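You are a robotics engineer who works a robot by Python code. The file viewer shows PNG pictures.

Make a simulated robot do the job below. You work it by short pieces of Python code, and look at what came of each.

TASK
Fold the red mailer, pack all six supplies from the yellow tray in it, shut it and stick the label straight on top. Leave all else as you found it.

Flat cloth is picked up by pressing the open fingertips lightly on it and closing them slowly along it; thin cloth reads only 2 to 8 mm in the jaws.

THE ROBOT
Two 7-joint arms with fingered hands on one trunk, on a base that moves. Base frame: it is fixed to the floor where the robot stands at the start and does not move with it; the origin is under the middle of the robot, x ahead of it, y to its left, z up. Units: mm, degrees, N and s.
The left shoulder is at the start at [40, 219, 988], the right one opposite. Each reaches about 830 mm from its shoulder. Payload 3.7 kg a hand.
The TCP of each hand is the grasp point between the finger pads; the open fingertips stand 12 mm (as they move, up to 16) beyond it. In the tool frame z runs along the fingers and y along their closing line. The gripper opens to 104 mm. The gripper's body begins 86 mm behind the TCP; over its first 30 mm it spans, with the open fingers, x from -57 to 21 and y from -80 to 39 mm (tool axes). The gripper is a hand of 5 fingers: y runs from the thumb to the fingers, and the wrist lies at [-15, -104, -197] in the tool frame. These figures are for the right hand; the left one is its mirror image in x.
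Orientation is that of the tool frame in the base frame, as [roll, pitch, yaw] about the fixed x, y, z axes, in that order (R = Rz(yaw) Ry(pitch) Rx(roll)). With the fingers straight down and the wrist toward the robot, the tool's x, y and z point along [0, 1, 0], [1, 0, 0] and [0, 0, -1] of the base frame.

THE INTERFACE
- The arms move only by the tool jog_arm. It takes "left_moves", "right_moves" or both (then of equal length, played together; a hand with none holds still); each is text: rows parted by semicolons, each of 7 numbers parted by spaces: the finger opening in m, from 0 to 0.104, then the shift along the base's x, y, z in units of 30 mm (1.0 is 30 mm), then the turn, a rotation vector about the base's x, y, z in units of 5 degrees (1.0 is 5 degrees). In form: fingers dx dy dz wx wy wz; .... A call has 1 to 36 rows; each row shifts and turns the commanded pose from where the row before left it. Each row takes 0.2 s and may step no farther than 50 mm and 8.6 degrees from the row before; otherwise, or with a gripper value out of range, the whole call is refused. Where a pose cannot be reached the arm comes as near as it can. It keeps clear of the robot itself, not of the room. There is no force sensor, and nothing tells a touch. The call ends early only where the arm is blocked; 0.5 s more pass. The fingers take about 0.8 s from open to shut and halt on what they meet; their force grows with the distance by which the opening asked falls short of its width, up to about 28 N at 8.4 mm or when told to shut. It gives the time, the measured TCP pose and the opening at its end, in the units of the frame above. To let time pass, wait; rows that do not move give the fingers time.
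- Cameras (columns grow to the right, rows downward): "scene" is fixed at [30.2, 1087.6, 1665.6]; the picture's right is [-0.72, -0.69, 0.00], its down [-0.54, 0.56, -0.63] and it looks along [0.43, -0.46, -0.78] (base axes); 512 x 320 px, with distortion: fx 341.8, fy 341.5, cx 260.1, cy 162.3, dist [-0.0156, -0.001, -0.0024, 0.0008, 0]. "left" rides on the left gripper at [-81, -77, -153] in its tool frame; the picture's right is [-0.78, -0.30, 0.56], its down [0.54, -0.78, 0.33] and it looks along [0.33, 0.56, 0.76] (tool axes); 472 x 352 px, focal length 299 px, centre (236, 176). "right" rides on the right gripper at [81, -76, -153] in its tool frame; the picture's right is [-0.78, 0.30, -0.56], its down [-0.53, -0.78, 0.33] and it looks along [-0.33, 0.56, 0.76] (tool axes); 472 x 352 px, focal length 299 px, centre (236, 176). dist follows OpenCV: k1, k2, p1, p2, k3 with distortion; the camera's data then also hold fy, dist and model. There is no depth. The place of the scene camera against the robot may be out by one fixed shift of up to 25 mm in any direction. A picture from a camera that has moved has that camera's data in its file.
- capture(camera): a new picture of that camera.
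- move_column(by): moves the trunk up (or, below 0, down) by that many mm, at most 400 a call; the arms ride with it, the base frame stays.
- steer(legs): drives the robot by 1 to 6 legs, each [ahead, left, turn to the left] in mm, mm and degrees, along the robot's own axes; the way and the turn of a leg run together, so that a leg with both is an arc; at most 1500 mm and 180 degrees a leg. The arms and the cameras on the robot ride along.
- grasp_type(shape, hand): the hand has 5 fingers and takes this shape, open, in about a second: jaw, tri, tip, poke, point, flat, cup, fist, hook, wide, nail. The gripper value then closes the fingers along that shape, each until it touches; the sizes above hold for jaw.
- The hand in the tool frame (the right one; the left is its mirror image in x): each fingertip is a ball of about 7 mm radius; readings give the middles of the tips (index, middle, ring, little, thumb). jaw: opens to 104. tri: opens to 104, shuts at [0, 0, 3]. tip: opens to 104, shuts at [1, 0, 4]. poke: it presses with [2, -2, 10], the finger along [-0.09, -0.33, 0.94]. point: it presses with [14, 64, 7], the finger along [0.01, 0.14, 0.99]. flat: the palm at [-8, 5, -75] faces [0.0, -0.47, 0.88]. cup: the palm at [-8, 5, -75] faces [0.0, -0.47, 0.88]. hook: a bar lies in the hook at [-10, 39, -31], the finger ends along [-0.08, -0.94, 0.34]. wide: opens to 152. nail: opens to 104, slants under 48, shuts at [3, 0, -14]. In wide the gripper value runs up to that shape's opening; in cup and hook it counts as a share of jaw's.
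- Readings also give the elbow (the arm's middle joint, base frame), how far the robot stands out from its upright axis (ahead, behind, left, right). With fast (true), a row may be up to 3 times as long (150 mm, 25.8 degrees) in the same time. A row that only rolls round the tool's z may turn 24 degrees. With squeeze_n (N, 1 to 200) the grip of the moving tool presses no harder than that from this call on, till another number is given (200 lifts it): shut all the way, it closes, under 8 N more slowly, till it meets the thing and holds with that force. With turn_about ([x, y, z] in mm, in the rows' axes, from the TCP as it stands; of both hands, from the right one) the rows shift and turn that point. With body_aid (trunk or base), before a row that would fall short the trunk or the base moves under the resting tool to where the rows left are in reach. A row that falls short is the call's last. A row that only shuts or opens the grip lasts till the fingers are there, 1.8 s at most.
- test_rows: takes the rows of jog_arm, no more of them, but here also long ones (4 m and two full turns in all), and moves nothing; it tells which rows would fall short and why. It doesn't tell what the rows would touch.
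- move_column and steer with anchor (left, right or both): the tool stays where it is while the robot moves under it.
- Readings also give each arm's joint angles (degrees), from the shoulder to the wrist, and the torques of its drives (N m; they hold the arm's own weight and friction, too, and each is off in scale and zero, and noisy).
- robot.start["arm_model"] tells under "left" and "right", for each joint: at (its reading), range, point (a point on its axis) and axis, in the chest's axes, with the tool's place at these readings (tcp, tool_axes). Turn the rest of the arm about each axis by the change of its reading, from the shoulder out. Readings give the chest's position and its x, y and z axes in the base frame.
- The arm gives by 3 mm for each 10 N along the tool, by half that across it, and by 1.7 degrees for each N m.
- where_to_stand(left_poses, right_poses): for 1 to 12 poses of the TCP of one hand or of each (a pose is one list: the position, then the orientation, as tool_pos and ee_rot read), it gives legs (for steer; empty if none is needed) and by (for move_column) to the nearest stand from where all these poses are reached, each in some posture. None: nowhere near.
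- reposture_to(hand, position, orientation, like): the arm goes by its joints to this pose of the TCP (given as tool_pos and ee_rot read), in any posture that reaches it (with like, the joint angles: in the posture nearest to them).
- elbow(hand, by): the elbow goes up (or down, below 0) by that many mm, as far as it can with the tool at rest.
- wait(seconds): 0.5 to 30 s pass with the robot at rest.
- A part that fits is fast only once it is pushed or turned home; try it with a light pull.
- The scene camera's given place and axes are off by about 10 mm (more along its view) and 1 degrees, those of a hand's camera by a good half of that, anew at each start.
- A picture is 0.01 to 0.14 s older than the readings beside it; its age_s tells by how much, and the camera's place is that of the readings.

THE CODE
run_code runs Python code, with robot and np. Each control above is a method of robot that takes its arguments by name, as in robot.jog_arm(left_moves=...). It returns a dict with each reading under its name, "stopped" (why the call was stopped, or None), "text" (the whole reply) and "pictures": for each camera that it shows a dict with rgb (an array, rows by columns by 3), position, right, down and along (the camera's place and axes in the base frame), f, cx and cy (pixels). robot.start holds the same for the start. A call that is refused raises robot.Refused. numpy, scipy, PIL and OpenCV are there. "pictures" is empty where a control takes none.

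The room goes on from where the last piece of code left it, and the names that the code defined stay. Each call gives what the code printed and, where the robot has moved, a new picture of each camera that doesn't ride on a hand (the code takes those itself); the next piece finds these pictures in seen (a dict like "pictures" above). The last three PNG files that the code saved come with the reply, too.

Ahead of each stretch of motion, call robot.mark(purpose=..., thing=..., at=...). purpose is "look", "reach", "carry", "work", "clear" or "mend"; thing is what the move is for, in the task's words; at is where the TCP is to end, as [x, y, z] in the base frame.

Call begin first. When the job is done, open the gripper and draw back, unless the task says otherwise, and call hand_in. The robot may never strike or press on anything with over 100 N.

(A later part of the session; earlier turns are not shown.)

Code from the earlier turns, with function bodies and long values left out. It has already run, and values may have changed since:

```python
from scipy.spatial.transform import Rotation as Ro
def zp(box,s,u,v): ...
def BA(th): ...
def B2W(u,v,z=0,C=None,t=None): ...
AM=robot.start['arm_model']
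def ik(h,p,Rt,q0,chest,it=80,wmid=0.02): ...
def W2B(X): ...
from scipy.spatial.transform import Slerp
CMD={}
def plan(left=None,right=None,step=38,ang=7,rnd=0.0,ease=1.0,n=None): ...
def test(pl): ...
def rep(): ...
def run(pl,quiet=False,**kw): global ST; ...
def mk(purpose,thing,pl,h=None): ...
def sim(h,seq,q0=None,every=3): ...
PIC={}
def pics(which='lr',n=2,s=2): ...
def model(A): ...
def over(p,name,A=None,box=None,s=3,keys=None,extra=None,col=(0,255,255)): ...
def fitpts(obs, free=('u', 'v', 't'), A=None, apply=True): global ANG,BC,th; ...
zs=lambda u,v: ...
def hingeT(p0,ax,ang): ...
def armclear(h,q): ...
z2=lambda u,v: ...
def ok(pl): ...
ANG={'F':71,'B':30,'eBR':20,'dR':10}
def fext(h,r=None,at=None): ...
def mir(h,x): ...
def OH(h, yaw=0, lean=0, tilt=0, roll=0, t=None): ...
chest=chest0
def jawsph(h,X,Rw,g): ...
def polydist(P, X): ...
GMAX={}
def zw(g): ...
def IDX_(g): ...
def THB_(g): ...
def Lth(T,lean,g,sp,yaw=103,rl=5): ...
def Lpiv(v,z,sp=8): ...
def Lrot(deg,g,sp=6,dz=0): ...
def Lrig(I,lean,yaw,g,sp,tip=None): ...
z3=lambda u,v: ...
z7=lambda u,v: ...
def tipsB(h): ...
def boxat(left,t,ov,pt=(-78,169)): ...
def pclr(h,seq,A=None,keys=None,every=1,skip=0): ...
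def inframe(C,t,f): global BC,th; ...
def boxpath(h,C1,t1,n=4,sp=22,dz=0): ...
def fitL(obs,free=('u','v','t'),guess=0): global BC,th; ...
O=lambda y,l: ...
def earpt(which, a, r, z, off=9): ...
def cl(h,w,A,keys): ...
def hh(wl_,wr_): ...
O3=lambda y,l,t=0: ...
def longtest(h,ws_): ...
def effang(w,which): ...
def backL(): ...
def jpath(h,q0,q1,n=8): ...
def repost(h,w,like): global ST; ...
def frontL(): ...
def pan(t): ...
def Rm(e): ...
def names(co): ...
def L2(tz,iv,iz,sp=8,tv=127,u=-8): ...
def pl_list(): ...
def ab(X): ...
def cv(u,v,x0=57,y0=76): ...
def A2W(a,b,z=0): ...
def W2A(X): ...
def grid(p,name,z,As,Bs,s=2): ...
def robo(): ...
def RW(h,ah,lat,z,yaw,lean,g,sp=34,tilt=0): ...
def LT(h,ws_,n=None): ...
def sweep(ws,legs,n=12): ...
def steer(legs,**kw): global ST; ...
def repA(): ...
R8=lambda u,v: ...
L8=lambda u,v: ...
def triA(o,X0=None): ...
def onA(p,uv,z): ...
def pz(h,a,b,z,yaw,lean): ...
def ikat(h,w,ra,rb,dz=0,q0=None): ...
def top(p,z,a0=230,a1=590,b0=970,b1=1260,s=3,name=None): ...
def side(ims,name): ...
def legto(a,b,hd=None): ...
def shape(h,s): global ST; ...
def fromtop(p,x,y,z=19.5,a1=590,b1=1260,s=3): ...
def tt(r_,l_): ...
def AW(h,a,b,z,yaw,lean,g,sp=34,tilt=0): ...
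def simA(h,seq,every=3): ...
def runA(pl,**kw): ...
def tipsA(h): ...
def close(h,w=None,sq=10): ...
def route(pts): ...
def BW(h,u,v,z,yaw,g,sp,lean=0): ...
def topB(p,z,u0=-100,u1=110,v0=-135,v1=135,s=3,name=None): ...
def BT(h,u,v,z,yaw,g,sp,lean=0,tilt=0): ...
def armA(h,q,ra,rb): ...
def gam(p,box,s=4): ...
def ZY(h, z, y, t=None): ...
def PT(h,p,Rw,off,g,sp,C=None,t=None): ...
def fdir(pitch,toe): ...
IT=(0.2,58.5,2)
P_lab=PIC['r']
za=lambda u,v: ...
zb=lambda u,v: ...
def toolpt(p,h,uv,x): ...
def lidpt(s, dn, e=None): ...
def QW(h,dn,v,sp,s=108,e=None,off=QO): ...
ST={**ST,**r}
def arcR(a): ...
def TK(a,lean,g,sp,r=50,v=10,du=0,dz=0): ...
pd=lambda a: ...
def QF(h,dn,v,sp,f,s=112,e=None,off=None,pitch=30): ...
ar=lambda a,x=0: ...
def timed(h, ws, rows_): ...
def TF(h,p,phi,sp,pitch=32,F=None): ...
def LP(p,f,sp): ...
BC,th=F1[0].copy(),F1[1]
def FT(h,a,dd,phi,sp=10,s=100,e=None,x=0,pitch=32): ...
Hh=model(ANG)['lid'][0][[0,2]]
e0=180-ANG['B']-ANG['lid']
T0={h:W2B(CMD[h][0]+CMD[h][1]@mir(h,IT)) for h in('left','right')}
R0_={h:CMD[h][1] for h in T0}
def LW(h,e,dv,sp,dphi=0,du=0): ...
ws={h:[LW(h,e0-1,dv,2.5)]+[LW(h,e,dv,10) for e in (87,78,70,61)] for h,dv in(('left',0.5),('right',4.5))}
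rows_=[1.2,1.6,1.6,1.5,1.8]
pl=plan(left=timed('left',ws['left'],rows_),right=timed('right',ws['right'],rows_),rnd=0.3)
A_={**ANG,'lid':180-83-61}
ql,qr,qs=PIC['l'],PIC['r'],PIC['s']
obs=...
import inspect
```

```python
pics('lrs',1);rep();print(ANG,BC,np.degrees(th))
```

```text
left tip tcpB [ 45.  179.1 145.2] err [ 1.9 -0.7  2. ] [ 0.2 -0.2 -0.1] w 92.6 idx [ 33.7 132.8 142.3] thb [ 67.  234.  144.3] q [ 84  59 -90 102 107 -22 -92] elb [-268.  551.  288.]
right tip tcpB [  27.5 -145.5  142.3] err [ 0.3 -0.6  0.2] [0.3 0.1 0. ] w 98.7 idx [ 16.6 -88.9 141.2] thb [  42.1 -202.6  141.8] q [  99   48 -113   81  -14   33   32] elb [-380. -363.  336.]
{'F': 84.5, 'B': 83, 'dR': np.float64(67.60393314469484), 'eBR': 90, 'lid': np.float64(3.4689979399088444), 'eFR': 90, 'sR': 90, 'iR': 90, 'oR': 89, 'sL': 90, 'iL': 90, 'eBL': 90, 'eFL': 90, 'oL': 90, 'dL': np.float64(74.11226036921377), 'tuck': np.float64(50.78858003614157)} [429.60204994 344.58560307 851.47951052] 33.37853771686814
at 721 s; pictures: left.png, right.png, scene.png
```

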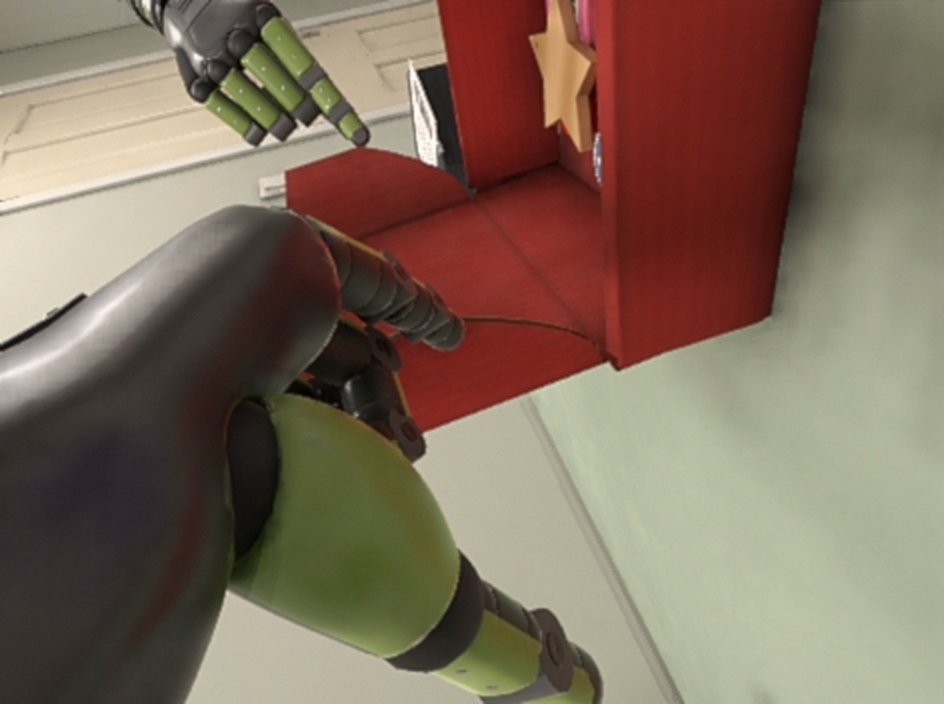

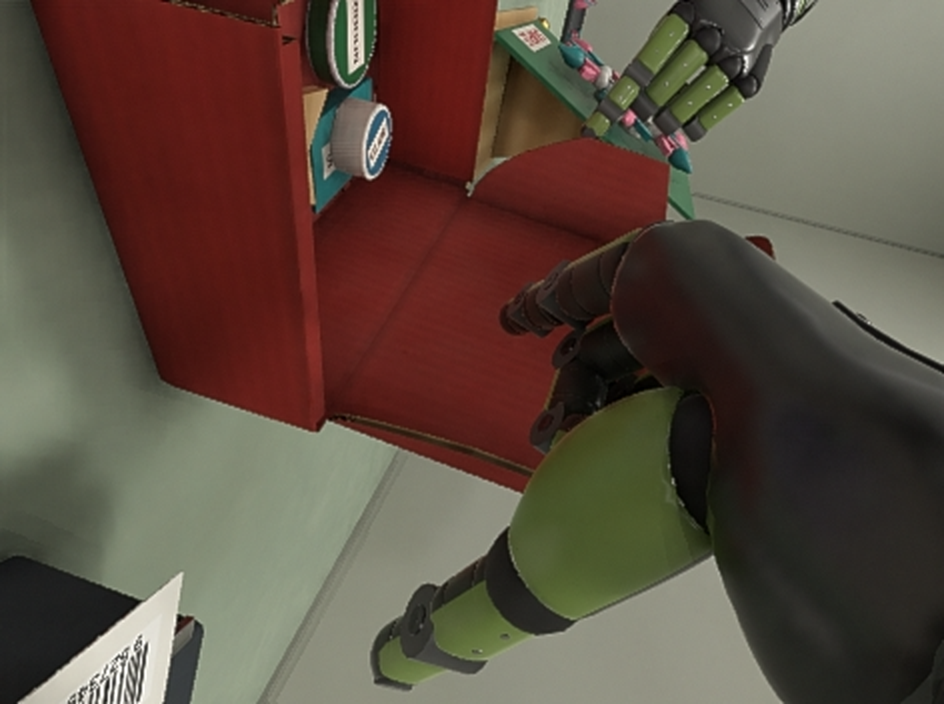

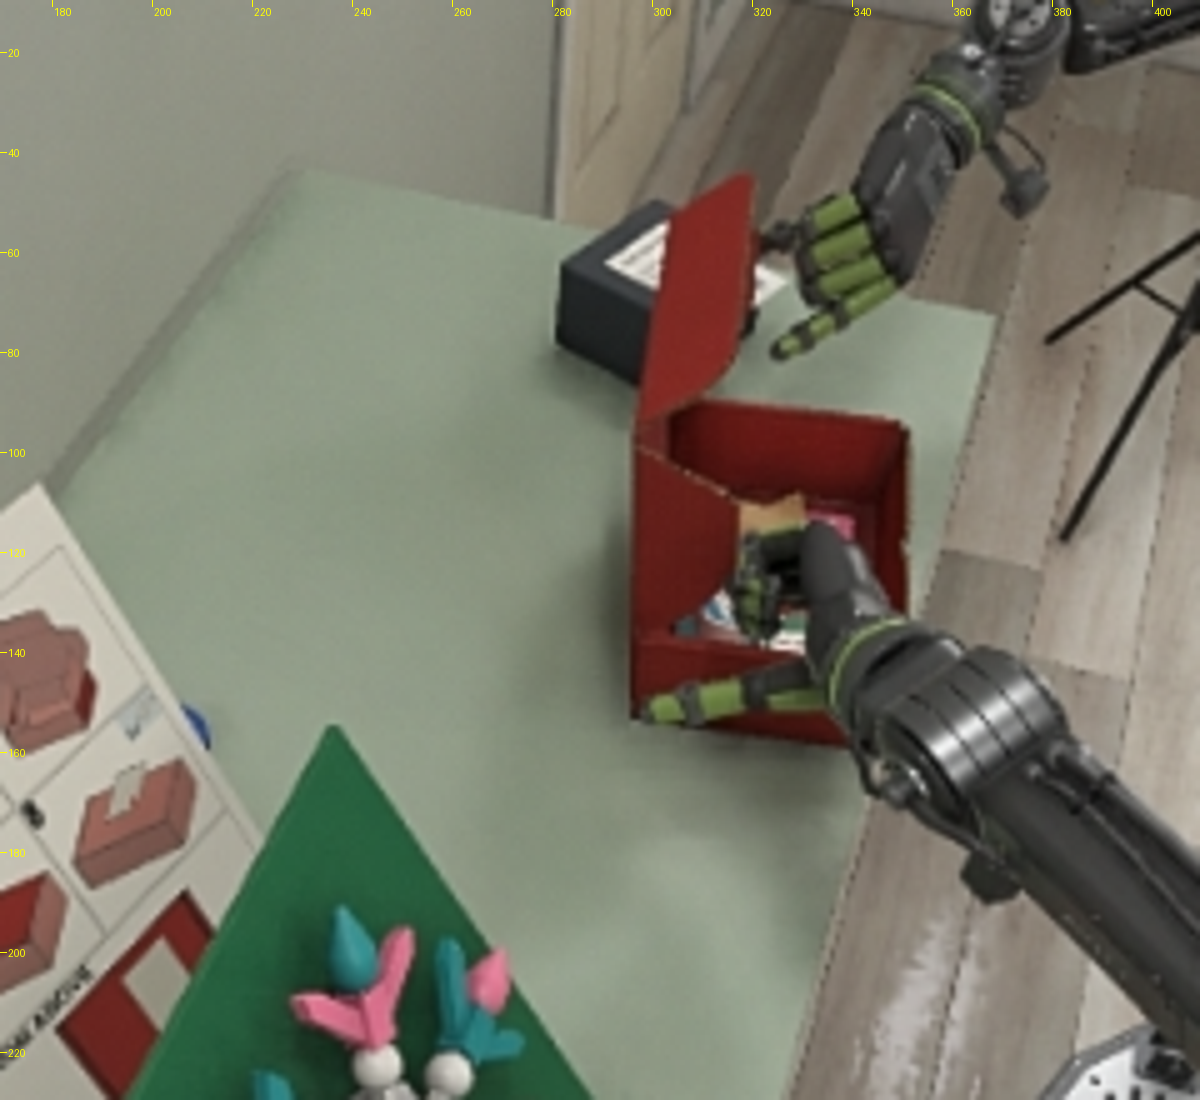

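```python
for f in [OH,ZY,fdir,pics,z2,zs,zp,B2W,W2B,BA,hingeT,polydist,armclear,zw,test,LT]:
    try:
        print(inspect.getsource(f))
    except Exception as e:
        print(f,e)
print(IT,GMAX)
over(PIC['left'],'a.png',s=2,keys=['lid','tuck','dL','dR','B','F','oL','oR']);over(PIC['right'],'b.png',s=2,keys=['lid','tuck','dL','dR','B','F','oL','oR']);over(PIC['scene'],'c.png',box=(260,20,400,180),s=6,keys=['lid','tuck','dL','dR','B','F','oL','oR'])
```

```text
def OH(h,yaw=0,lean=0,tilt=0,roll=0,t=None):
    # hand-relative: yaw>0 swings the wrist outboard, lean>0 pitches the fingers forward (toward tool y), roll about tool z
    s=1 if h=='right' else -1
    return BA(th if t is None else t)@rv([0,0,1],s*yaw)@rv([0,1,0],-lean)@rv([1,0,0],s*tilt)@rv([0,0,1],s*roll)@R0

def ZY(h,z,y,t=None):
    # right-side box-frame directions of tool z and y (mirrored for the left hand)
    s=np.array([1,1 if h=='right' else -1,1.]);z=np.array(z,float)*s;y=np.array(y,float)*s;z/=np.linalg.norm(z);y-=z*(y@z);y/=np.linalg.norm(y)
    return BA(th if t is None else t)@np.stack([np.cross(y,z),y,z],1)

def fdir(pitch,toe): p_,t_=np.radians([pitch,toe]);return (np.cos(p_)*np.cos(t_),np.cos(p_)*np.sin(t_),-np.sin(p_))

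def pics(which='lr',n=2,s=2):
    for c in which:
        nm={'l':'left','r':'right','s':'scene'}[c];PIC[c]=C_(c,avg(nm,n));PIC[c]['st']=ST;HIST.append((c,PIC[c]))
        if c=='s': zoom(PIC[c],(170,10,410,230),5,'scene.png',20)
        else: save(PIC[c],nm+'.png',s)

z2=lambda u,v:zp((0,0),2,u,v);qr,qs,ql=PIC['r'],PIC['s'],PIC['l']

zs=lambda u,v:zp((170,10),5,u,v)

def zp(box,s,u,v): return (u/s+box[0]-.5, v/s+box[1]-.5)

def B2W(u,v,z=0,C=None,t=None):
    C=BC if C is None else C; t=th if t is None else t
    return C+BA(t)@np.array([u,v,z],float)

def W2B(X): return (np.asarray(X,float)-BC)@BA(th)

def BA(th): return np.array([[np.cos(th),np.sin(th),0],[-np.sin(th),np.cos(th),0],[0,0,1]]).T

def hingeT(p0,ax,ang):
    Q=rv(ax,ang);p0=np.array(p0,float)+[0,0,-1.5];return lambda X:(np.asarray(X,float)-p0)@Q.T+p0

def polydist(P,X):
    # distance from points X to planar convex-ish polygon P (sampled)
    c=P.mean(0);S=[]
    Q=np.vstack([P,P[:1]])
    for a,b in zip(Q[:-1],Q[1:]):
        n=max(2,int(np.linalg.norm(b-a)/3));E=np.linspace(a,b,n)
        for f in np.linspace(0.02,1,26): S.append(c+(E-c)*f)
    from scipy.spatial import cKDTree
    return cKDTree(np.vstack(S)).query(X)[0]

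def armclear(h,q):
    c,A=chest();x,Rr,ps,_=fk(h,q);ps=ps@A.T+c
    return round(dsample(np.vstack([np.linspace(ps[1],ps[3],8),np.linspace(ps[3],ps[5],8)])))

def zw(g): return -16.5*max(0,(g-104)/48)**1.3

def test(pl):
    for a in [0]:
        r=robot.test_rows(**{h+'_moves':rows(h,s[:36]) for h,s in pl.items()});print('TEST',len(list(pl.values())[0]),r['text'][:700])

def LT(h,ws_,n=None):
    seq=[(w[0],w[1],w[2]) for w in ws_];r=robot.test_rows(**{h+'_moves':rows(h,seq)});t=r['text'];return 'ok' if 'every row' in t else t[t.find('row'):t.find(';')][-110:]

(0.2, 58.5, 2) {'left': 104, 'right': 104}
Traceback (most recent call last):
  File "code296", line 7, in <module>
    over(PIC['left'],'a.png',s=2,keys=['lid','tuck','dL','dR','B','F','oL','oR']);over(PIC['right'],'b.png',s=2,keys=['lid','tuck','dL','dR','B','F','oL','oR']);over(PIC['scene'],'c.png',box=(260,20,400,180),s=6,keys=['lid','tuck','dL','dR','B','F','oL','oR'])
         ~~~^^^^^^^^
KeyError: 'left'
at 721 s; pictures: none, as the robot has not moved
```

```python
K_=['lid','tuck','dL','dR','B','F','oL','oR']
over(PIC['l'],'a.png',s=2,keys=K_);over(PIC['r'],'b.png',s=2,keys=K_);over(PIC['s'],'c.png',box=(260,20,400,180),s=6,keys=K_)
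```

```text
at 721 s; pictures: a.png, b.png, c.png
```

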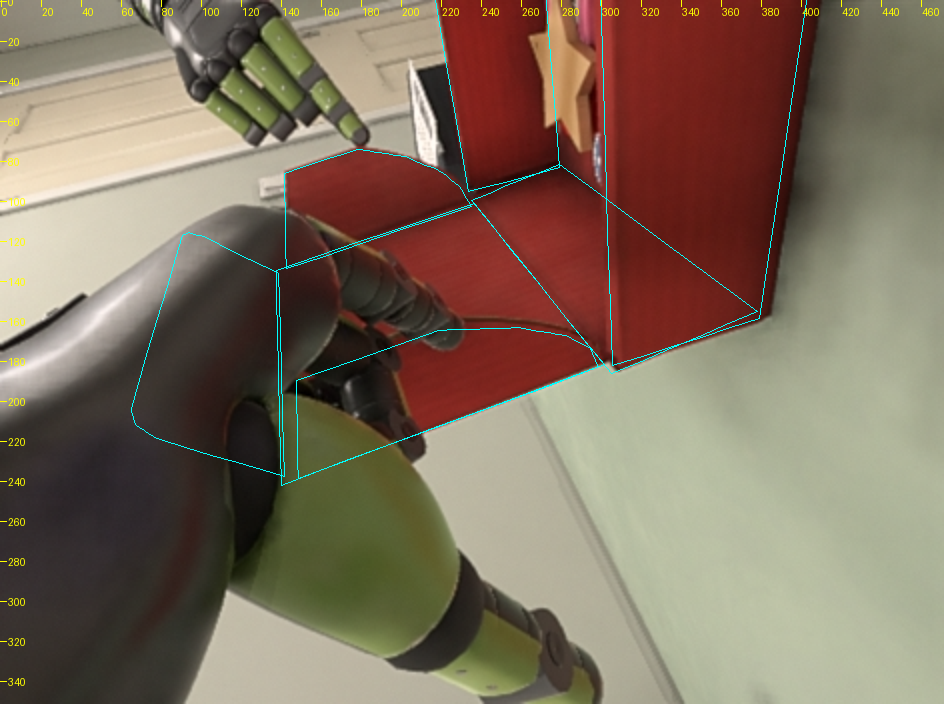

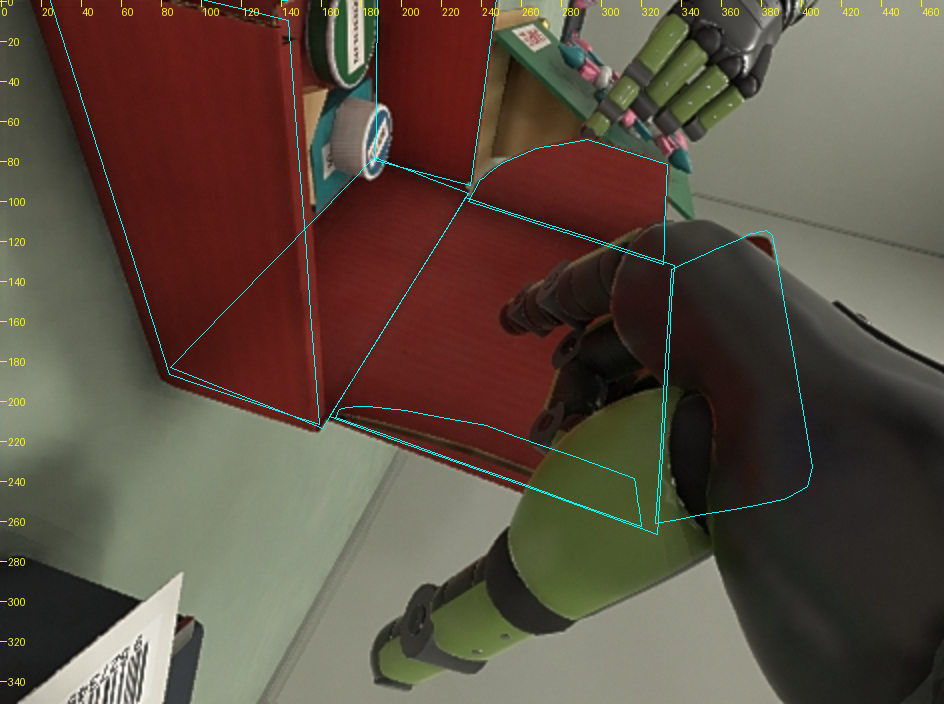

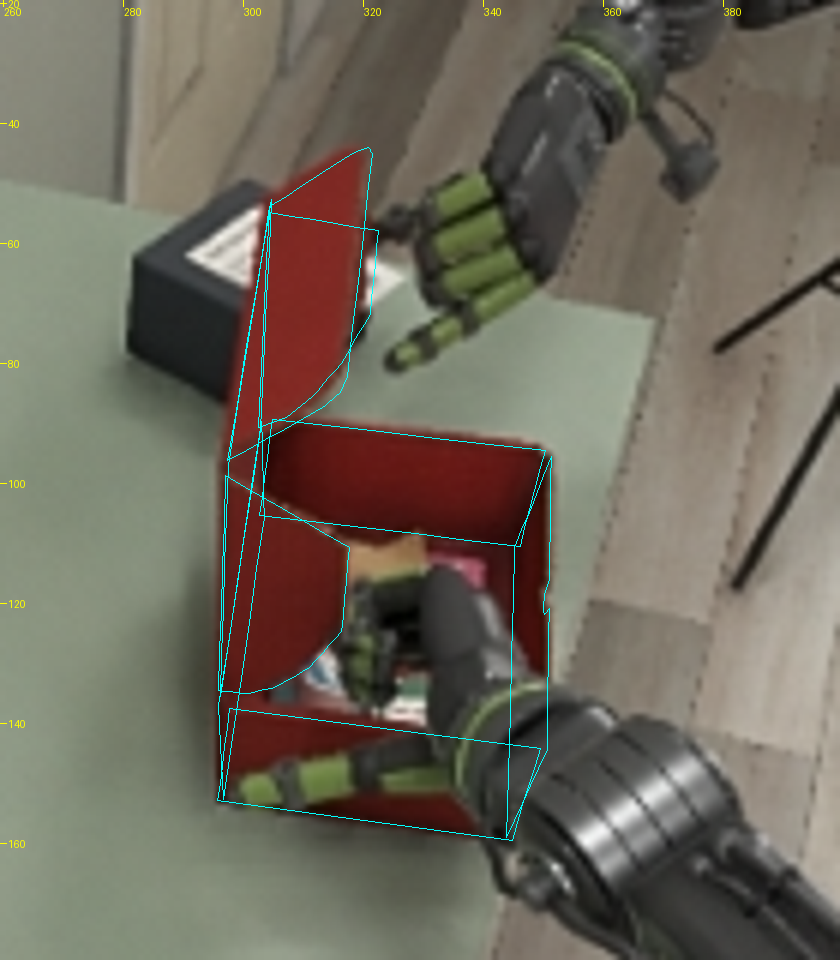

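```python
print(AM['right']['range'],AM['left']['range'])
H0=model(ANG)['lid'][0].copy();print(H0)
def LP(s,dn,e): e=np.radians(e);return np.array([H0[0]-s*np.cos(e)-dn*np.sin(e),H0[2]+s*np.sin(e)-dn*np.cos(e)])
def TKP(e,tk,r,off=8.5):
    t=np.radians(tk);return LP(150.5+r*np.cos(t)+off*np.sin(t),r*np.sin(t)-off*np.cos(t),e)
def FLP(e,fa,s,dd,off=8.7):
    a=np.radians(fa);u,z=LP(s,dd*np.sin(a)-off*np.cos(a),e);return np.array([u,-(107+dd*np.cos(a)+off*np.sin(a)),z])
def G2(h,T,I,pitch,sp=10):
    # right-side box coordinates of thumb tip T and index tip I (jaw shape); mirrored for the left hand
    T=np.array(T,float);I=np.array(I,float);D=I-T;y=D/np.linalg.norm(D);zh=np.array([np.cos(np.radians(pitch)),0,-np.sin(np.radians(pitch))])
    for _ in range(5):
        z=zh-(zh@y)*y;z/=np.linalg.norm(z);x=np.cross(y,z);E=D-6*x-1*z;y=E/np.linalg.norm(E)
    z=zh-(zh@y)*y;z/=np.linalg.norm(z);g=np.linalg.norm(E)-15
    return PT(h,T,ZY(h,z,y),THB_(g),g,sp)
def LG(h,e,tk,fa,pitch,r=42,st=115,dd=36,vi=36,off=8.5,du=0,sp=10):
    u,z=TKP(e,tk,r,off);return G2(h,FLP(e,fa,st,dd)+[du,0,0],(u+du,-vi,z),pitch,sp)
def AE(e,tk,fa): return {**ANG,'lid':180-ANG['B']-e,'tuck':tk,'dL':fa,'dR':fa}
def parts(h,w,A,keys=('lid','tuck','dR','dL','oR','oL','F','B')):
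    S=jawsph(h,w[0],w[1],w[2]);X=np.array([W2B(p) for p,_ in S]);r_=np.array([r for _,r in S]);M=model(A)
    D=np.min([polydist(M[k],X) for k in keys],0)-r_-1.5
    return dict(idx=round(D[:9].min()),itip=round(D[9]),mid=round(D[10:20].min()),ring=round(D[20:30].min()),lit=round(D[30:40].min()),ttip=round(D[40]),thb=round(D[41:50].min()),palm=round(D[50:].min()))
for e,tk,fa in((93.5,51,62),(93.5,60,95),(75,65,95),(55,65,95),(33,65,93)):
    for p in(40,55,70,85):
        w=LG('right',e,tk,fa,p);qs=[ik(h,*LG(h,e,tk,fa,p)[:2],ST[h+'_joint angles'],chest()) for h in('right','left')]
        print(e,p,'g',round(w[2]),parts('right',w,AE(e,tk,fa)),[(q.round().astype(int).tolist(),round(er)) for q,er,_ in qs])
```

```text
[[-66.0, 170.0], [-23.0, 147.0], [-147.0, 147.0], [2.0, 144.0], [-164.0, 164.0], [-115.0, 115.0], [-172.0, 172.0]] [[-66.0, 170.0], [-23.0, 147.0], [-147.0, 147.0], [2.0, 144.0], [-164.0, 164.0], [-115.0, 115.0], [-172.0, 172.0]]
[  83.7774403  -107.           70.05570583]
93.5 40 g 102 {'idx': -6, 'itip': 0, 'mid': 10, 'ring': 17, 'lit': 28, 'ttip': -1, 'thb': -5, 'palm': 18} [([80, 45, -83, 84, -3, 17, 46], 0), ([103, 44, -116, 106, 148, 31, -89], 0)]
93.5 55 g 102 {'idx': -2, 'itip': 0, 'mid': 13, 'ring': 21, 'lit': 32, 'ttip': -1, 'thb': -2, 'palm': 15} [([85, 41, -84, 72, -19, 34, 71], 0), ([109, 44, -120, 99, 129, 13, -57], 0)]
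93.5 70 g 102 {'idx': 1, 'itip': 0, 'mid': 14, 'ring': 29, 'lit': 41, 'ttip': -1, 'thb': 1, 'palm': 13} [([87, 32, -81, 52, -24, 57, 84], 0), ([65, 38, -49, 87, 96, -38, -46], 0)]
93.5 85 g 102 {'idx': 4, 'itip': 0, 'mid': 12, 'ring': 26, 'lit': 44, 'ttip': -1, 'thb': 4, 'palm': 15} [([91, 14, -89, 16, -18, 86, 87], 12), ([65, 26, -33, 68, 101, -65, -53], 0)]
93.5 40 g 85 {'idx': -2, 'itip': 0, 'mid': 13, 'ring': 21, 'lit': 30, 'ttip': 0, 'thb': 4, 'palm': 21} [([75, 46, -78, 89, 8, 9, 35], 0), ([97, 43, -110, 108, 151, 38, -94], 0)]
93.5 55 g 85 {'idx': 1, 'itip': 0, 'mid': 13, 'ring': 24, 'lit': 33, 'ttip': 0, 'thb': 6, 'palm': 18} [([83, 44, -85, 80, -9, 24, 65], 0), ([107, 43, -119, 103, 142, 23, -69], 0)]
93.5 70 g 85 {'idx': 3, 'itip': 0, 'mid': 12, 'ring': 25, 'lit': 40, 'ttip': 0, 'thb': 7, 'palm': 16} [([85, 37, -83, 63, -19, 46, 83], 0), ([70, 43, -63, 93, 91, -22, -33], 0)]
93.5 85 g 85 {'idx': 5, 'itip': 0, 'mid': 10, 'ring': 22, 'lit': 39, 'ttip': 0, 'thb': 8, 'palm': 17} [([88, 20, -81, 28, -22, 77, 90], 0), ([60, 28, -34, 76, 99, -56, -48], 0)]
75 40 g 83 {'idx': 3, 'itip': 1, 'mid': 13, 'ring': 27, 'lit': 38, 'ttip': 0, 'thb': 6, 'palm': 21} [([69, 50, -76, 90, 4, 27, 32], 0), ([84, 51, -99, 112, 129, 26, -89], 0)]
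75 55 g 83 {'idx': 5, 'itip': 1, 'mid': 11, 'ring': 24, 'lit': 41, 'ttip': 0, 'thb': 8, 'palm': 19} [([78, 46, -79, 78, -12, 42, 60], 0), ([70, 51, -74, 105, 88, -6, -43], 0)]
75 70 g 83 {'idx': 6, 'itip': 1, 'mid': 8, 'ring': 19, 'lit': 37, 'ttip': 0, 'thb': 8, 'palm': 23} [([83, 36, -80, 58, -20, 65, 77], 0), ([52, 34, -35, 92, 100, -49, -59], 0)]
75 85 g 83 {'idx': 8, 'itip': 1, 'mid': 4, 'ring': 12, 'lit': 27, 'ttip': 0, 'thb': 8, 'palm': 32} [([89, 10, -81, 8, -24, 102, 81], 2), ([59, 24, -29, 72, 106, -73, -59], 0)]
55 40 g 83 {'idx': 6, 'itip': 1, 'mid': 11, 'ring': 23, 'lit': 41, 'ttip': 0, 'thb': 8, 'palm': 20} [([67, 51, -75, 86, -5, 44, 33], 0), ([37, 43, -42, 112, 92, -17, -80], 0)]
55 55 g 83 {'idx': 7, 'itip': 1, 'mid': 8, 'ring': 18, 'lit': 34, 'ttip': 0, 'thb': 8, 'palm': 26} [([76, 45, -78, 74, -19, 59, 58], 0), ([42, 38, -35, 103, 100, -42, -74], 0)]
55 70 g 83 {'idx': 9, 'itip': 1, 'mid': 3, 'ring': 10, 'lit': 24, 'ttip': 0, 'thb': 8, 'palm': 35} [([83, 33, -82, 53, -24, 80, 72], 0), ([51, 30, -32, 88, 105, -66, -69], 0)]
55 85 g 83 {'idx': 9, 'itip': 1, 'mid': -1, 'ring': 1, 'lit': 14, 'ttip': 0, 'thb': 7, 'palm': 35} [([88, 8, -84, 8, -29, 112, 74], 2), ([62, 24, -36, 69, 112, -82, -67], 0)]
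33 40 g 84 {'idx': 9, 'itip': 2, 'mid': 6, 'ring': 14, 'lit': 30, 'ttip': 0, 'thb': 8, 'palm': 31} [([68, 49, -77, 81, -20, 57, 38], 0), ([32, 39, -34, 109, 98, -41, -94], 0)]
33 55 g 84 {'idx': 9, 'itip': 2, 'mid': 2, 'ring': 6, 'lit': 20, 'ttip': 0, 'thb': 7, 'palm': 38} [([77, 42, -81, 70, -30, 71, 57], 0), ([46, 37, -40, 99, 103, -56, -81], 0)]
33 70 g 84 {'idx': 9, 'itip': 2, 'mid': -2, 'ring': -2, 'lit': 9, 'ttip': 0, 'thb': 6, 'palm': 33} [([84, 31, -86, 54, -32, 87, 67], 0), ([56, 31, -44, 86, 107, -73, -75], 0)]
33 85 g 84 {'idx': 9, 'itip': 2, 'mid': -6, 'ring': -9, 'lit': -1, 'ttip': 0, 'thb': 4, 'palm': 29} [([87, 16, -92, 30, -33, 105, 71], 0), ([65, 25, -50, 69, 113, -85, -72], 0)]
at 721 s; pictures: none, as the robot has not moved
```

```python
def LH(h,e,tk,fa,pitch,g=90,r=42,st=114,dd=36,off=8.5,du=0,dv=0,sp=10):
    T=FLP(e,fa,st,dd)+[du,-dv,0];u,z=TKP(e,tk,r,off);u+=du;L=np.sqrt((g+15)**2+37);v=T[1]+np.sqrt(L**2-(u-T[0])**2-(z-T[2])**2)
    return G2(h,T,(u,v,z),pitch,sp)
def back(w,dz,sp=None): return (w[0]-w[1][:,2]*dz,w[1],w[2],sp or w[3])
def tp(h,w): return [W2B(w[0]+w[1]@mir(h,x(w[2]))).round(1).tolist() for x in(IDX_,THB_)]
def slp(R1,R2,f): return Slerp([0,1],Ro.from_matrix([R1,R2]))(f).as_matrix()
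A0_={**ANG,'dL':68,'dR':64}
W={}
for h in('left','right'):
    pre=LH(h,93.5,51,60,65,off=15,dv=7);so=back(pre,28,22);so=(so[0],so[1],104,22);R1=CMD[h][1]
    print(h,tp(h,pre),tp(h,so),parts(h,pre,A0_),parts(h,so,A0_))
    if h=='left': W[h]=[PT(h,(20,-141,146),R1,IT,104,14),PT(h,(0,-140,200),slp(R1,so[1],.3),IT,104,24),PT(h,(2,-112,262),slp(R1,so[1],.7),IT,104,26),so]
    else: W[h]=[PT(h,(3,-100,158),R1,IT,104,14),PT(h,(-6,-112,205),slp(R1,so[1],.3),IT,104,24),PT(h,(2,-104,262),slp(R1,so[1],.7),IT,104,26),so]
pl=plan(**W,rnd=0.5)
for h in pl: pclr(h,pl[h],A0_,skip=2);sim(h,pl[h])
test(pl)
```

```text
left [[72.1, 65.5, 259.7], [64.0, 139.5, 185.5]] [[55.4, 75.4, 281.0], [45.6, 158.9, 196.5]] {'idx': 5, 'itip': 6, 'mid': 19, 'ring': 31, 'lit': 44, 'ttip': 11, 'thb': 13, 'palm': 24} {'idx': 13, 'itip': 11, 'mid': 24, 'ring': 37, 'lit': 51, 'ttip': 22, 'thb': 27, 'palm': 51}
right [[72.1, -65.5, 259.7], [64.0, -139.5, 185.5]] [[55.4, -75.4, 281.0], [45.6, -158.9, 196.5]] {'idx': 5, 'itip': 6, 'mid': 19, 'ring': 31, 'lit': 44, 'ttip': 8, 'thb': 9, 'palm': 24} {'idx': 13, 'itip': 11, 'mid': 24, 'ring': 37, 'lit': 51, 'ttip': 18, 'thb': 24, 'palm': 51}
left 11 {'tuck': (5, 9), 'dL': (5, 2)}
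   0 [ 75  60 -79 102 102 -27 -91] e0 elb [-272.  555.  265.] wr [-74. 338. 262.]
   3 [ 60  63 -57 108 102 -30 -79] e0 elb [-297.  570.  236.] wr [-97. 360. 281.]
   6 [ 56  60 -49 111  92 -26 -52] e0 elb [-293.  561.  219.] wr [-110.  344.  295.]
   9 [ 56  49 -47 104  80 -22 -31] e0 elb [-262.  519.  194.] wr [-80. 308. 287.]
   10 [ 56  47 -46 102  77 -22 -28] e0 elb [-256.  509.  188.] wr [-73. 301. 285.]
right 11 {'tuck': (5, 9), 'dR': (18, 10)}
   0 [  93   50 -102   82  -28   34   41] e0 elb [-385. -373.  312.] wr [-110. -285.  264.]
   3 [ 82  55 -81  83 -37  44  57] e0 elb [-408. -386.  280.] wr [-123. -316.  287.]
   6 [ 78  54 -72  81 -31  45  71] e0 elb [-407. -384.  266.] wr [-121. -328.  298.]
   9 [ 76  45 -68  71 -25  43  80] e0 elb [-369. -356.  253.] wr [ -81. -306.  287.]
   10 [ 76  43 -67  69 -25  43  82] e0 elb [-361. -349.  250.] wr [ -73. -301.  285.]
TEST 11 every row is in reach
left fingertips at the last pose, as now bent (base frame): [[434.0, 447.0, 1129.0], [370.0, 488.0, 1121.0], [368.0, 504.0, 1129.0], [366.0, 514.0, 1137.0], [381.0, 503.0, 1049.0]]
right fingertips at the last pose, as now bent (base frame): [[523.0, 310.0, 1134.0], [537.0, 233.0, 1120.0], [551.0, 225.0, 1128.0], [560.0, 218.0, 1136.0], [555.0, 237.0, 1048.0]]
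at 723 s; pictures: scene
```

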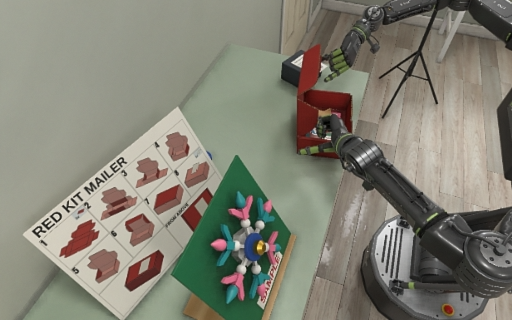

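```python
def slab(h,w,A):
    g_=np.array([(x,y,z) for x in(-43,-27,-10) for y in np.arange(-25,61,8) for z in np.arange(-60,5,8) if np.hypot(y-28,z+62)<72]);X=np.array([W2B(w[0]+w[1]@mir(h,p)) for p in g_]);M=model(A)
    return {k:round(polydist(M[k],X).min()-9.5) for k in('tuck','lid','dL','dR')}
for h in('left','right'):
    pre=LH(h,93.5,51,60,65,off=15,dv=7);so=back(pre,44,22);so=(so[0]+[0,0,4],so[1],104,22);R1=CMD[h][1]
    print(h,tp(h,so),slab(h,so,A0_))
    if h=='left': W[h]=[PT(h,(19,-143,146),R1,IT,104,12),PT(h,(-4,-140,200),slp(R1,so[1],.3),IT,104,24),PT(h,(0,-112,272),slp(R1,so[1],.7),IT,104,26),so]
    else: W[h]=[PT(h,(3,-100,158),R1,IT,104,12),PT(h,(-6,-112,205),slp(R1,so[1],.3),IT,104,24),PT(h,(0,-106,272),slp(R1,so[1],.7),IT,104,26),so]
pl=plan(**W,rnd=0.5)
for h in pl: pclr(h,pl[h],A0_,skip=2)
ok(pl);mk('reach','mailer lid and dust flaps',pl);run(pl);pics('lrs',1)
```

```text
left [[45.4, 83.8, 294.3], [35.6, 167.2, 209.8]] {'tuck': 13, 'lid': 52, 'dL': 49, 'dR': 210}
right [[45.4, -83.8, 294.3], [35.6, -167.2, 209.8]] {'tuck': 13, 'lid': 52, 'dL': 210, 'dR': 49}
left 11 {'tuck': (19, 9), 'dL': (4, 2)}
right 11 {'tuck': (19, 9), 'dR': (28, 10)}
t 728.4
left tip tcpB [ 42.5 128.1 255.2] err [ 1.5 -0.3  0. ] [ 0.1  0.1 -0. ] w 97.8 idx [ 50.5  88.3 294.8] thb [ 37.3 166.6 210.6] q [  99   57 -101  105  121    4  -48] elb [-257.  545.  326.]
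right tip tcpB [  41.2 -130.   256. ] err [ 0.2 -1.6  0.8] [0.2 0.1 0.1] w 99.0 idx [ 48.9 -90.2 297. ] thb [  36.1 -168.8  212. ] q [  99   46 -106   71   15   42   60] elb [-374. -359.  333.]
at 730 s; pictures: scene, left.png, right.png, scene.png
```

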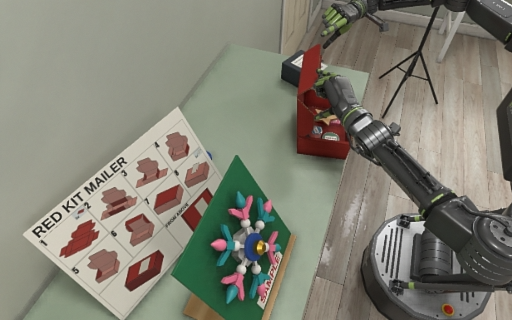

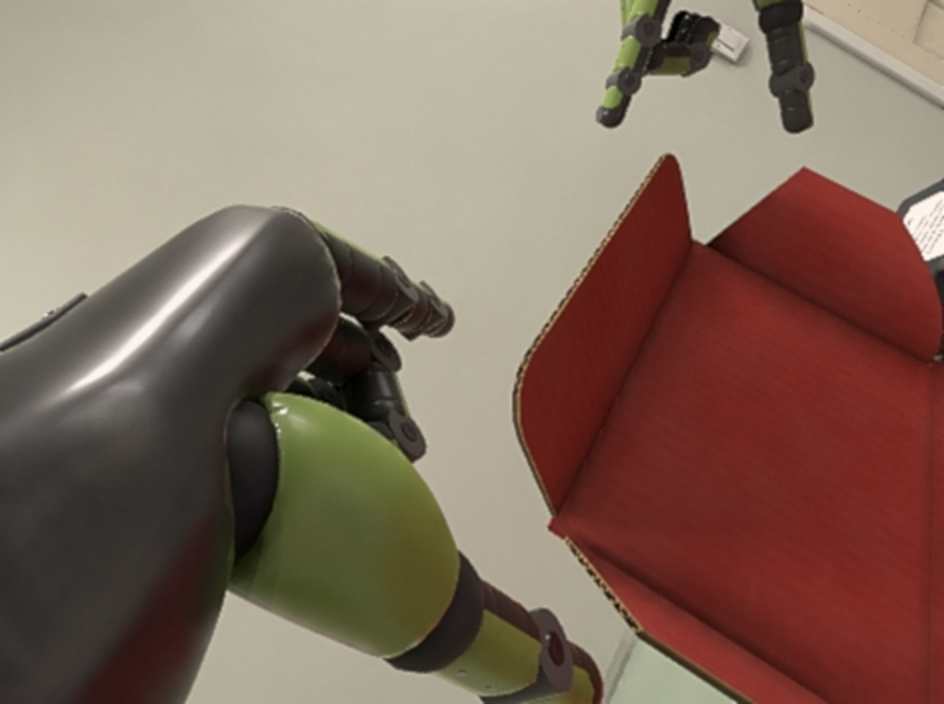

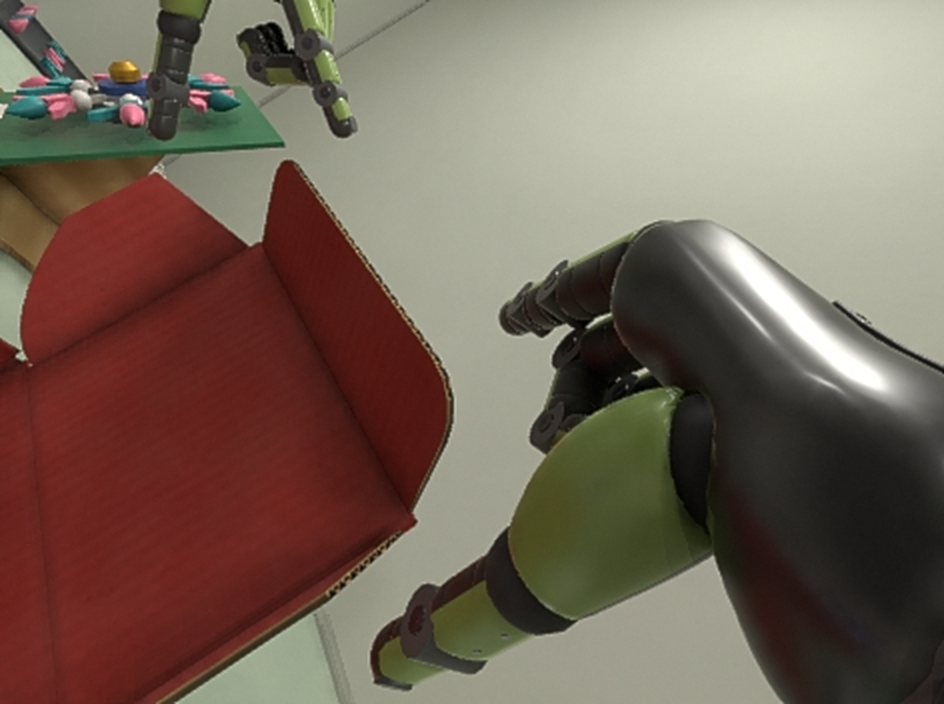

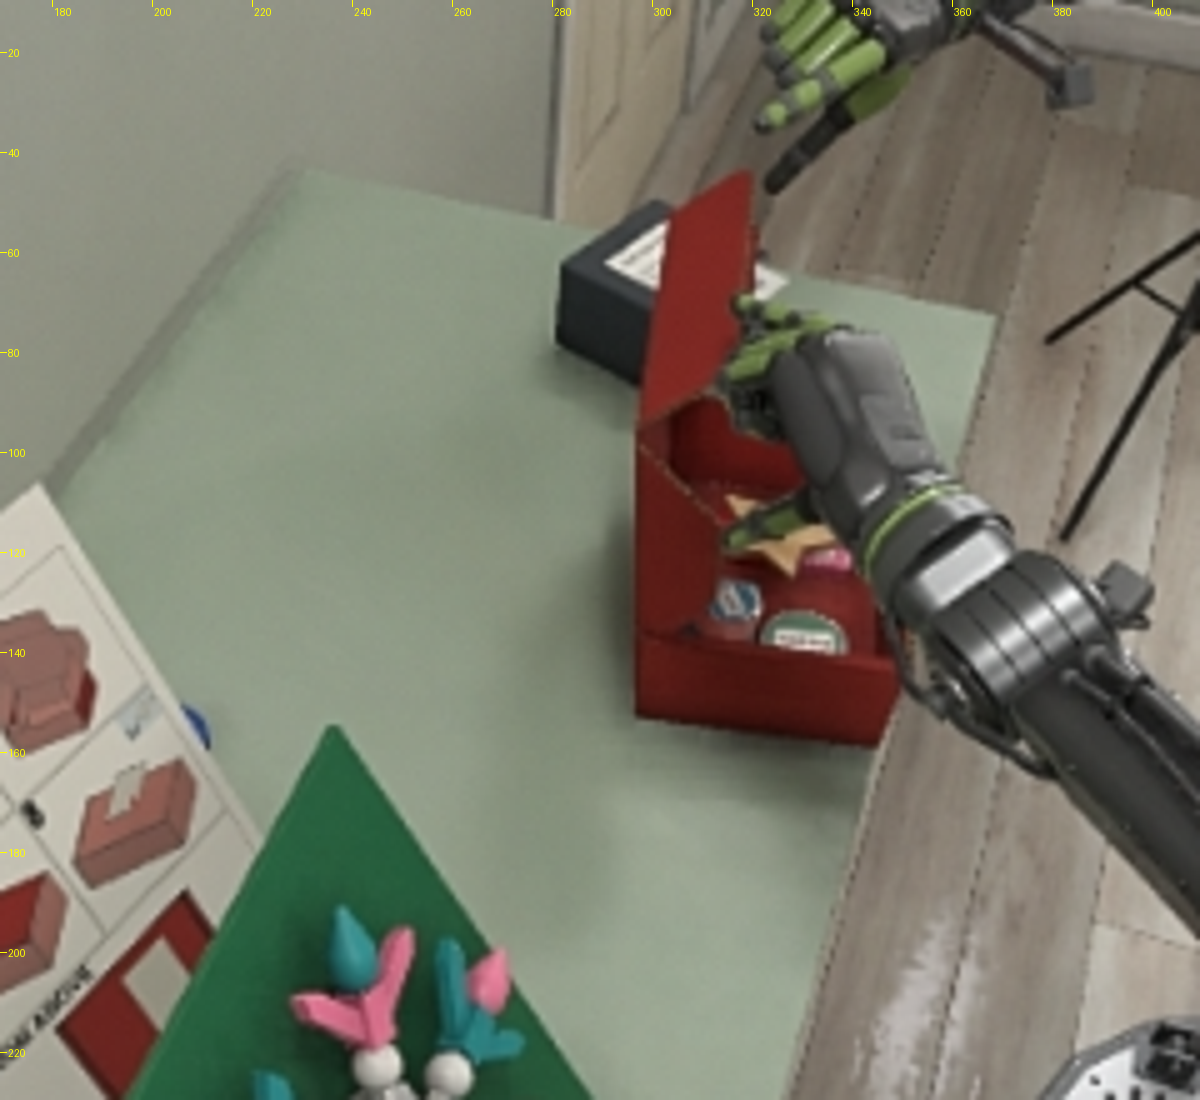

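```python
ql,qr,qs=PIC['l'],PIC['r'],PIC['s']
obs=[(ql,k,z2(*uv)) for k,uv in[(('lid',1),(692,240)),(('lid',2),(548,528)),(('dR',6),(708,245)),(('dR',5),(805,167)),(('dR',4),(897,212)),(('dR',0),(937,362)),(('dL',6),(566,540)),(('dL',5),(638,635)),(('tuck',3),(665,154)),(('tuck',4),(520,375))]]
obs+=[(qr,k,z2(*uv)) for k,uv in[(('lid',2),(262,242)),(('lid',1),(416,521)),(('dL',6),(247,247)),(('dL',5),(157,174)),(('dL',4),(66,218)),(('dL',0),(28,364)),(('dR',6),(400,533)),(('dR',5),(330,595)),(('tuck',4),(294,161)),(('tuck',3),(445,376))]]
fitpts(obs,free=('u','v','t','lid','tuck','dL','dR'),apply=True)
over(PIC['l'],'a.png',s=2,keys=K_);over(PIC['r'],'b.png',s=2,keys=K_);over(PIC['s'],'c.png',box=(260,20,400,180),s=6,keys=K_)
```

```text
{'u': np.float64(-6.4), 'v': np.float64(-2.6), 't': np.float64(0.1), 'lid': np.float64(0.3), 'tuck': np.float64(53.3), 'dL': np.float64(51.0), 'dR': np.float64(58.1)} res [ 1.3 -0.2  0.7  0.2 -1.9  1.  -1.1 -0.2 -0.8 -1.2 -0.6  0.8  0.1 -1.8
 -0.  -0.2  1.  -1.1 -0.6 -0.7 -0.1  0.6  0.1 -0.9  2.7  1.6  1.  -0.
  2.5 -1.2 -0.5  0.9  0.1 -3.1  1.  -0.7 -1.4 -1.2  1.  -2.2]
pose [425.7 338.9 851.5] 33.44
at 730 s; pictures: a.png, b.png, c.png
```

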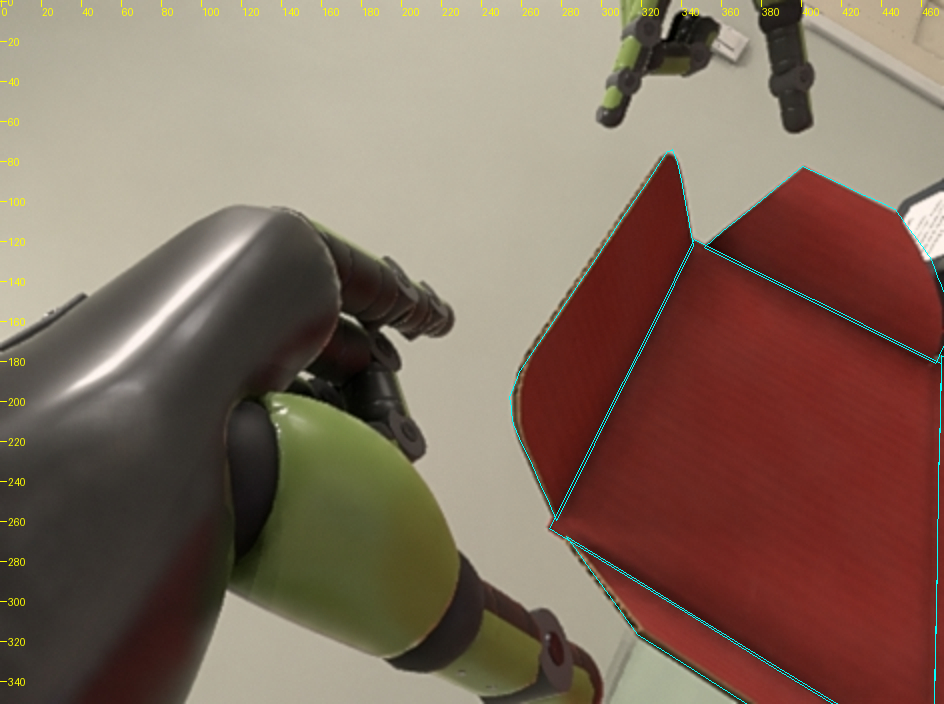

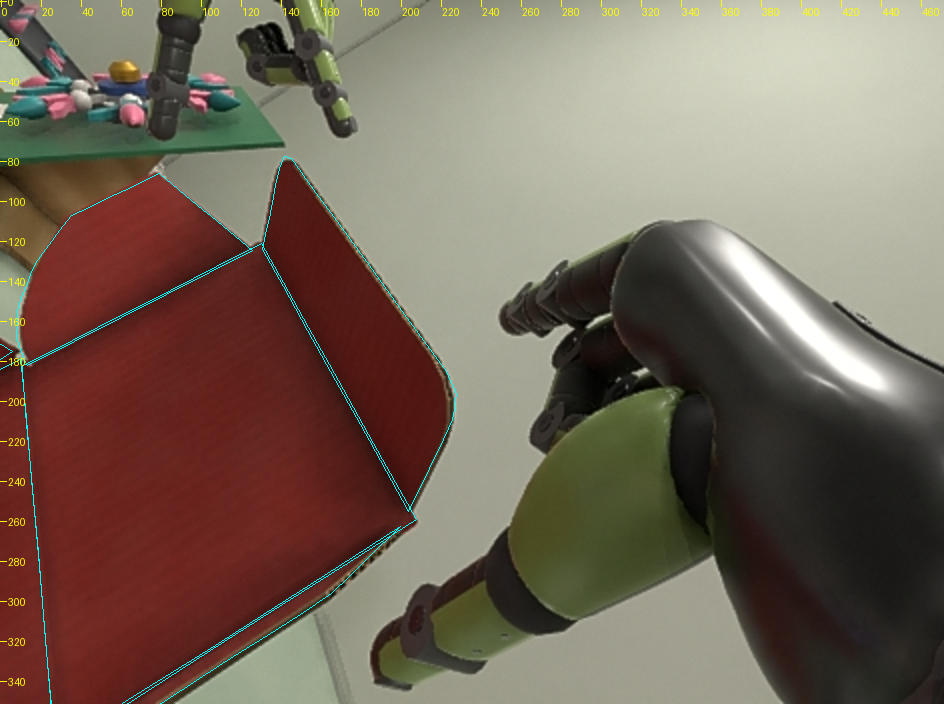

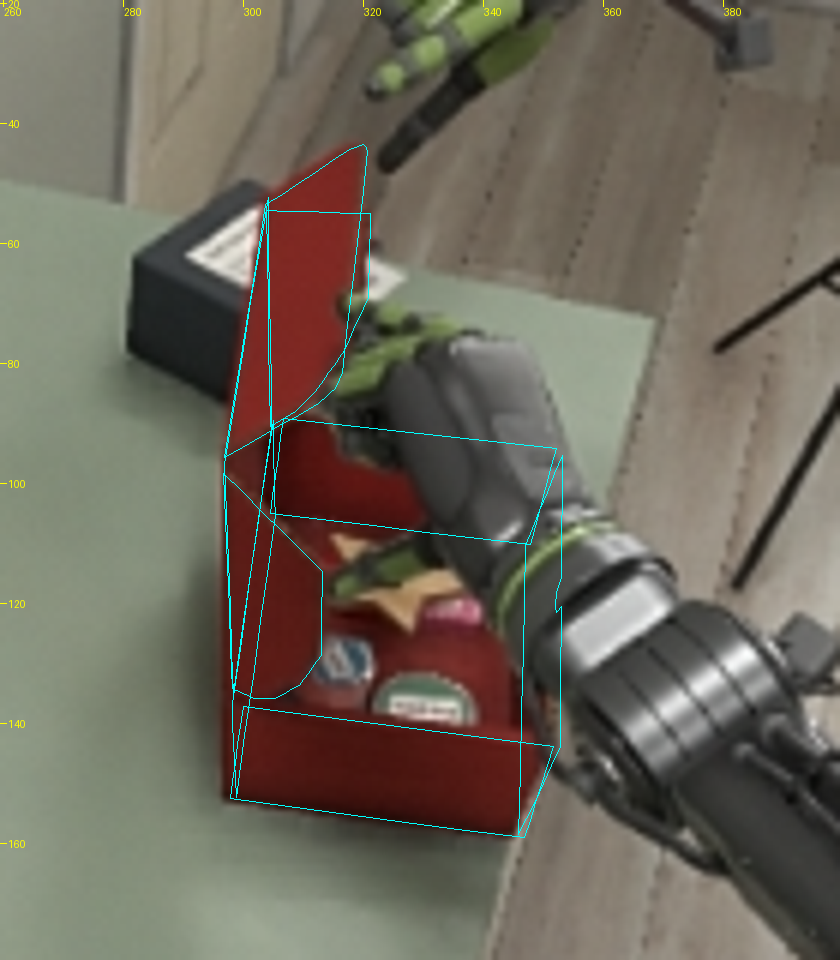

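```python
BC=B2W(2.5,0,0);ANG['lid']=1.3
mk('reach','mailer lid and dust flaps',{'right':[LH('right',95.7,53,55,65)]})
shape('left','jaw');shape('right','jaw')
DD={'left':38,'right':35};F0={'left':49,'right':55}
def LJ(h,e,tk,fa,pitch,**k): return LH(h,e,tk,fa,pitch,dd=DD[h],st=113,**k)
W={h:timed(h,[LJ(h,95.7,53,F0[h],66,off=16,dv=4),LJ(h,95.7,53,66,66,off=12),LJ(h,95.7,53,82,66,off=9.5),LJ(h,94.5,55,98,66),LJ(h,90,60,99,65),LJ(h,84,63,99,64),LJ(h,78,64,99,62)],[3,2,1.5,1.5,1.6,1.8,1.8]) for h in('left','right')}
for h in W: print(h,[tp(h,w) for w in W[h]])
pl=plan(**W,rnd=0.3)
for h in pl: sim(h,pl[h]);pclr(h,pl[h][:4])
ok(pl)
```

```text
left jaw [[-6.5, 57.7, 3.1], [10.7, 52.1, 4.1], [28.1, 54.0, 0.9], [44.2, 46.9, -15.0], [0.2, -59.1, 2.5]] 93.3
right jaw [[6.2, 54.6, 4.4], [-10.6, 56.4, 3.9], [-27.1, 52.7, 1.9], [-43.9, 48.1, -15.4], [-0.3, -59.8, 2.2]] 96.6
left [[[78.7, 69.3, 260.1], [72.1, 142.5, 184.8]], [[76.0, 54.2, 257.1], [64.0, 130.4, 185.6]], [[74.3, 43.2, 255.3], [58.8, 120.9, 186.1]], [[68.6, 31.1, 253.4], [53.9, 110.3, 185.8]], [[51.7, 27.9, 248.9], [44.9, 109.6, 183.1]], [[31.9, 26.5, 242.7], [33.3, 109.6, 178.4]], [[13.8, 26.0, 235.7], [22.2, 109.6, 172.5]]]
right [[[78.7, -65.0, 260.1], [71.4, -138.2, 184.8]], [[76.0, -52.9, 257.1], [66.7, -129.2, 185.3]], [[74.3, -42.5, 255.3], [61.7, -120.5, 185.8]], [[68.6, -31.2, 253.4], [56.9, -110.7, 185.5]], [[51.7, -28.2, 248.9], [47.8, -110.1, 183.1]], [[31.9, -26.8, 242.7], [36.2, -110.1, 178.7]], [[13.8, -26.3, 235.7], [25.1, -110.1, 173.1]]]
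   0 [ 96  56 -99 104 111   4 -39] e0 elb [-249.  543.  319.] wr [-73. 309. 293.]
   3 [ 68  48 -64  96  93 -11 -37] e0 elb [-235.  510.  224.] wr [-46. 290. 268.]
   6 [ 66  44 -59  99  61 -21  -8] e0 elb [-226.  492.  212.] wr [-59. 262. 283.]
   9 [ 67  43 -60  99  66 -23 -13] e0 elb [-222.  487.  214.] wr [-63. 251. 286.]
   12 [ 65  44 -60 101  84 -22 -34] e0 elb [-229.  496.  213.] wr [-67. 260. 279.]
   14 [ 61  44 -56 102  87 -24 -41] e0 elb [-235.  496.  197.] wr [-73. 263. 273.]
left 4 {'lid': (32, 3), 'tuck': (7, 3), 'dL': (0, 3)}
   0 [ 93  46 -96  70   5  41  65] e0 elb [-363. -356.  310.] wr [ -74. -304.  293.]
   3 [ 83  39 -82  62  -8  44  71] e0 elb [-336. -331.  270.] wr [ -46. -286.  268.]
   6 [ 82  40 -80  68 -19  38  80] e0 elb [-338. -333.  270.] wr [ -53. -265.  281.]
   9 [ 81  40 -77  70 -26  40  83] e0 elb [-339. -333.  265.] wr [ -56. -255.  285.]
   12 [ 78  40 -72  70 -28  49  80] e0 elb [-343. -335.  253.] wr [ -60. -263.  280.]
   14 [ 76  41 -70  72 -29  51  78] e0 elb [-348. -338.  245.] wr [ -65. -266.  275.]
right 4 {'lid': (29, 3), 'tuck': (7, 3), 'dR': (3, 3)}
at 734 s; pictures: scene
```

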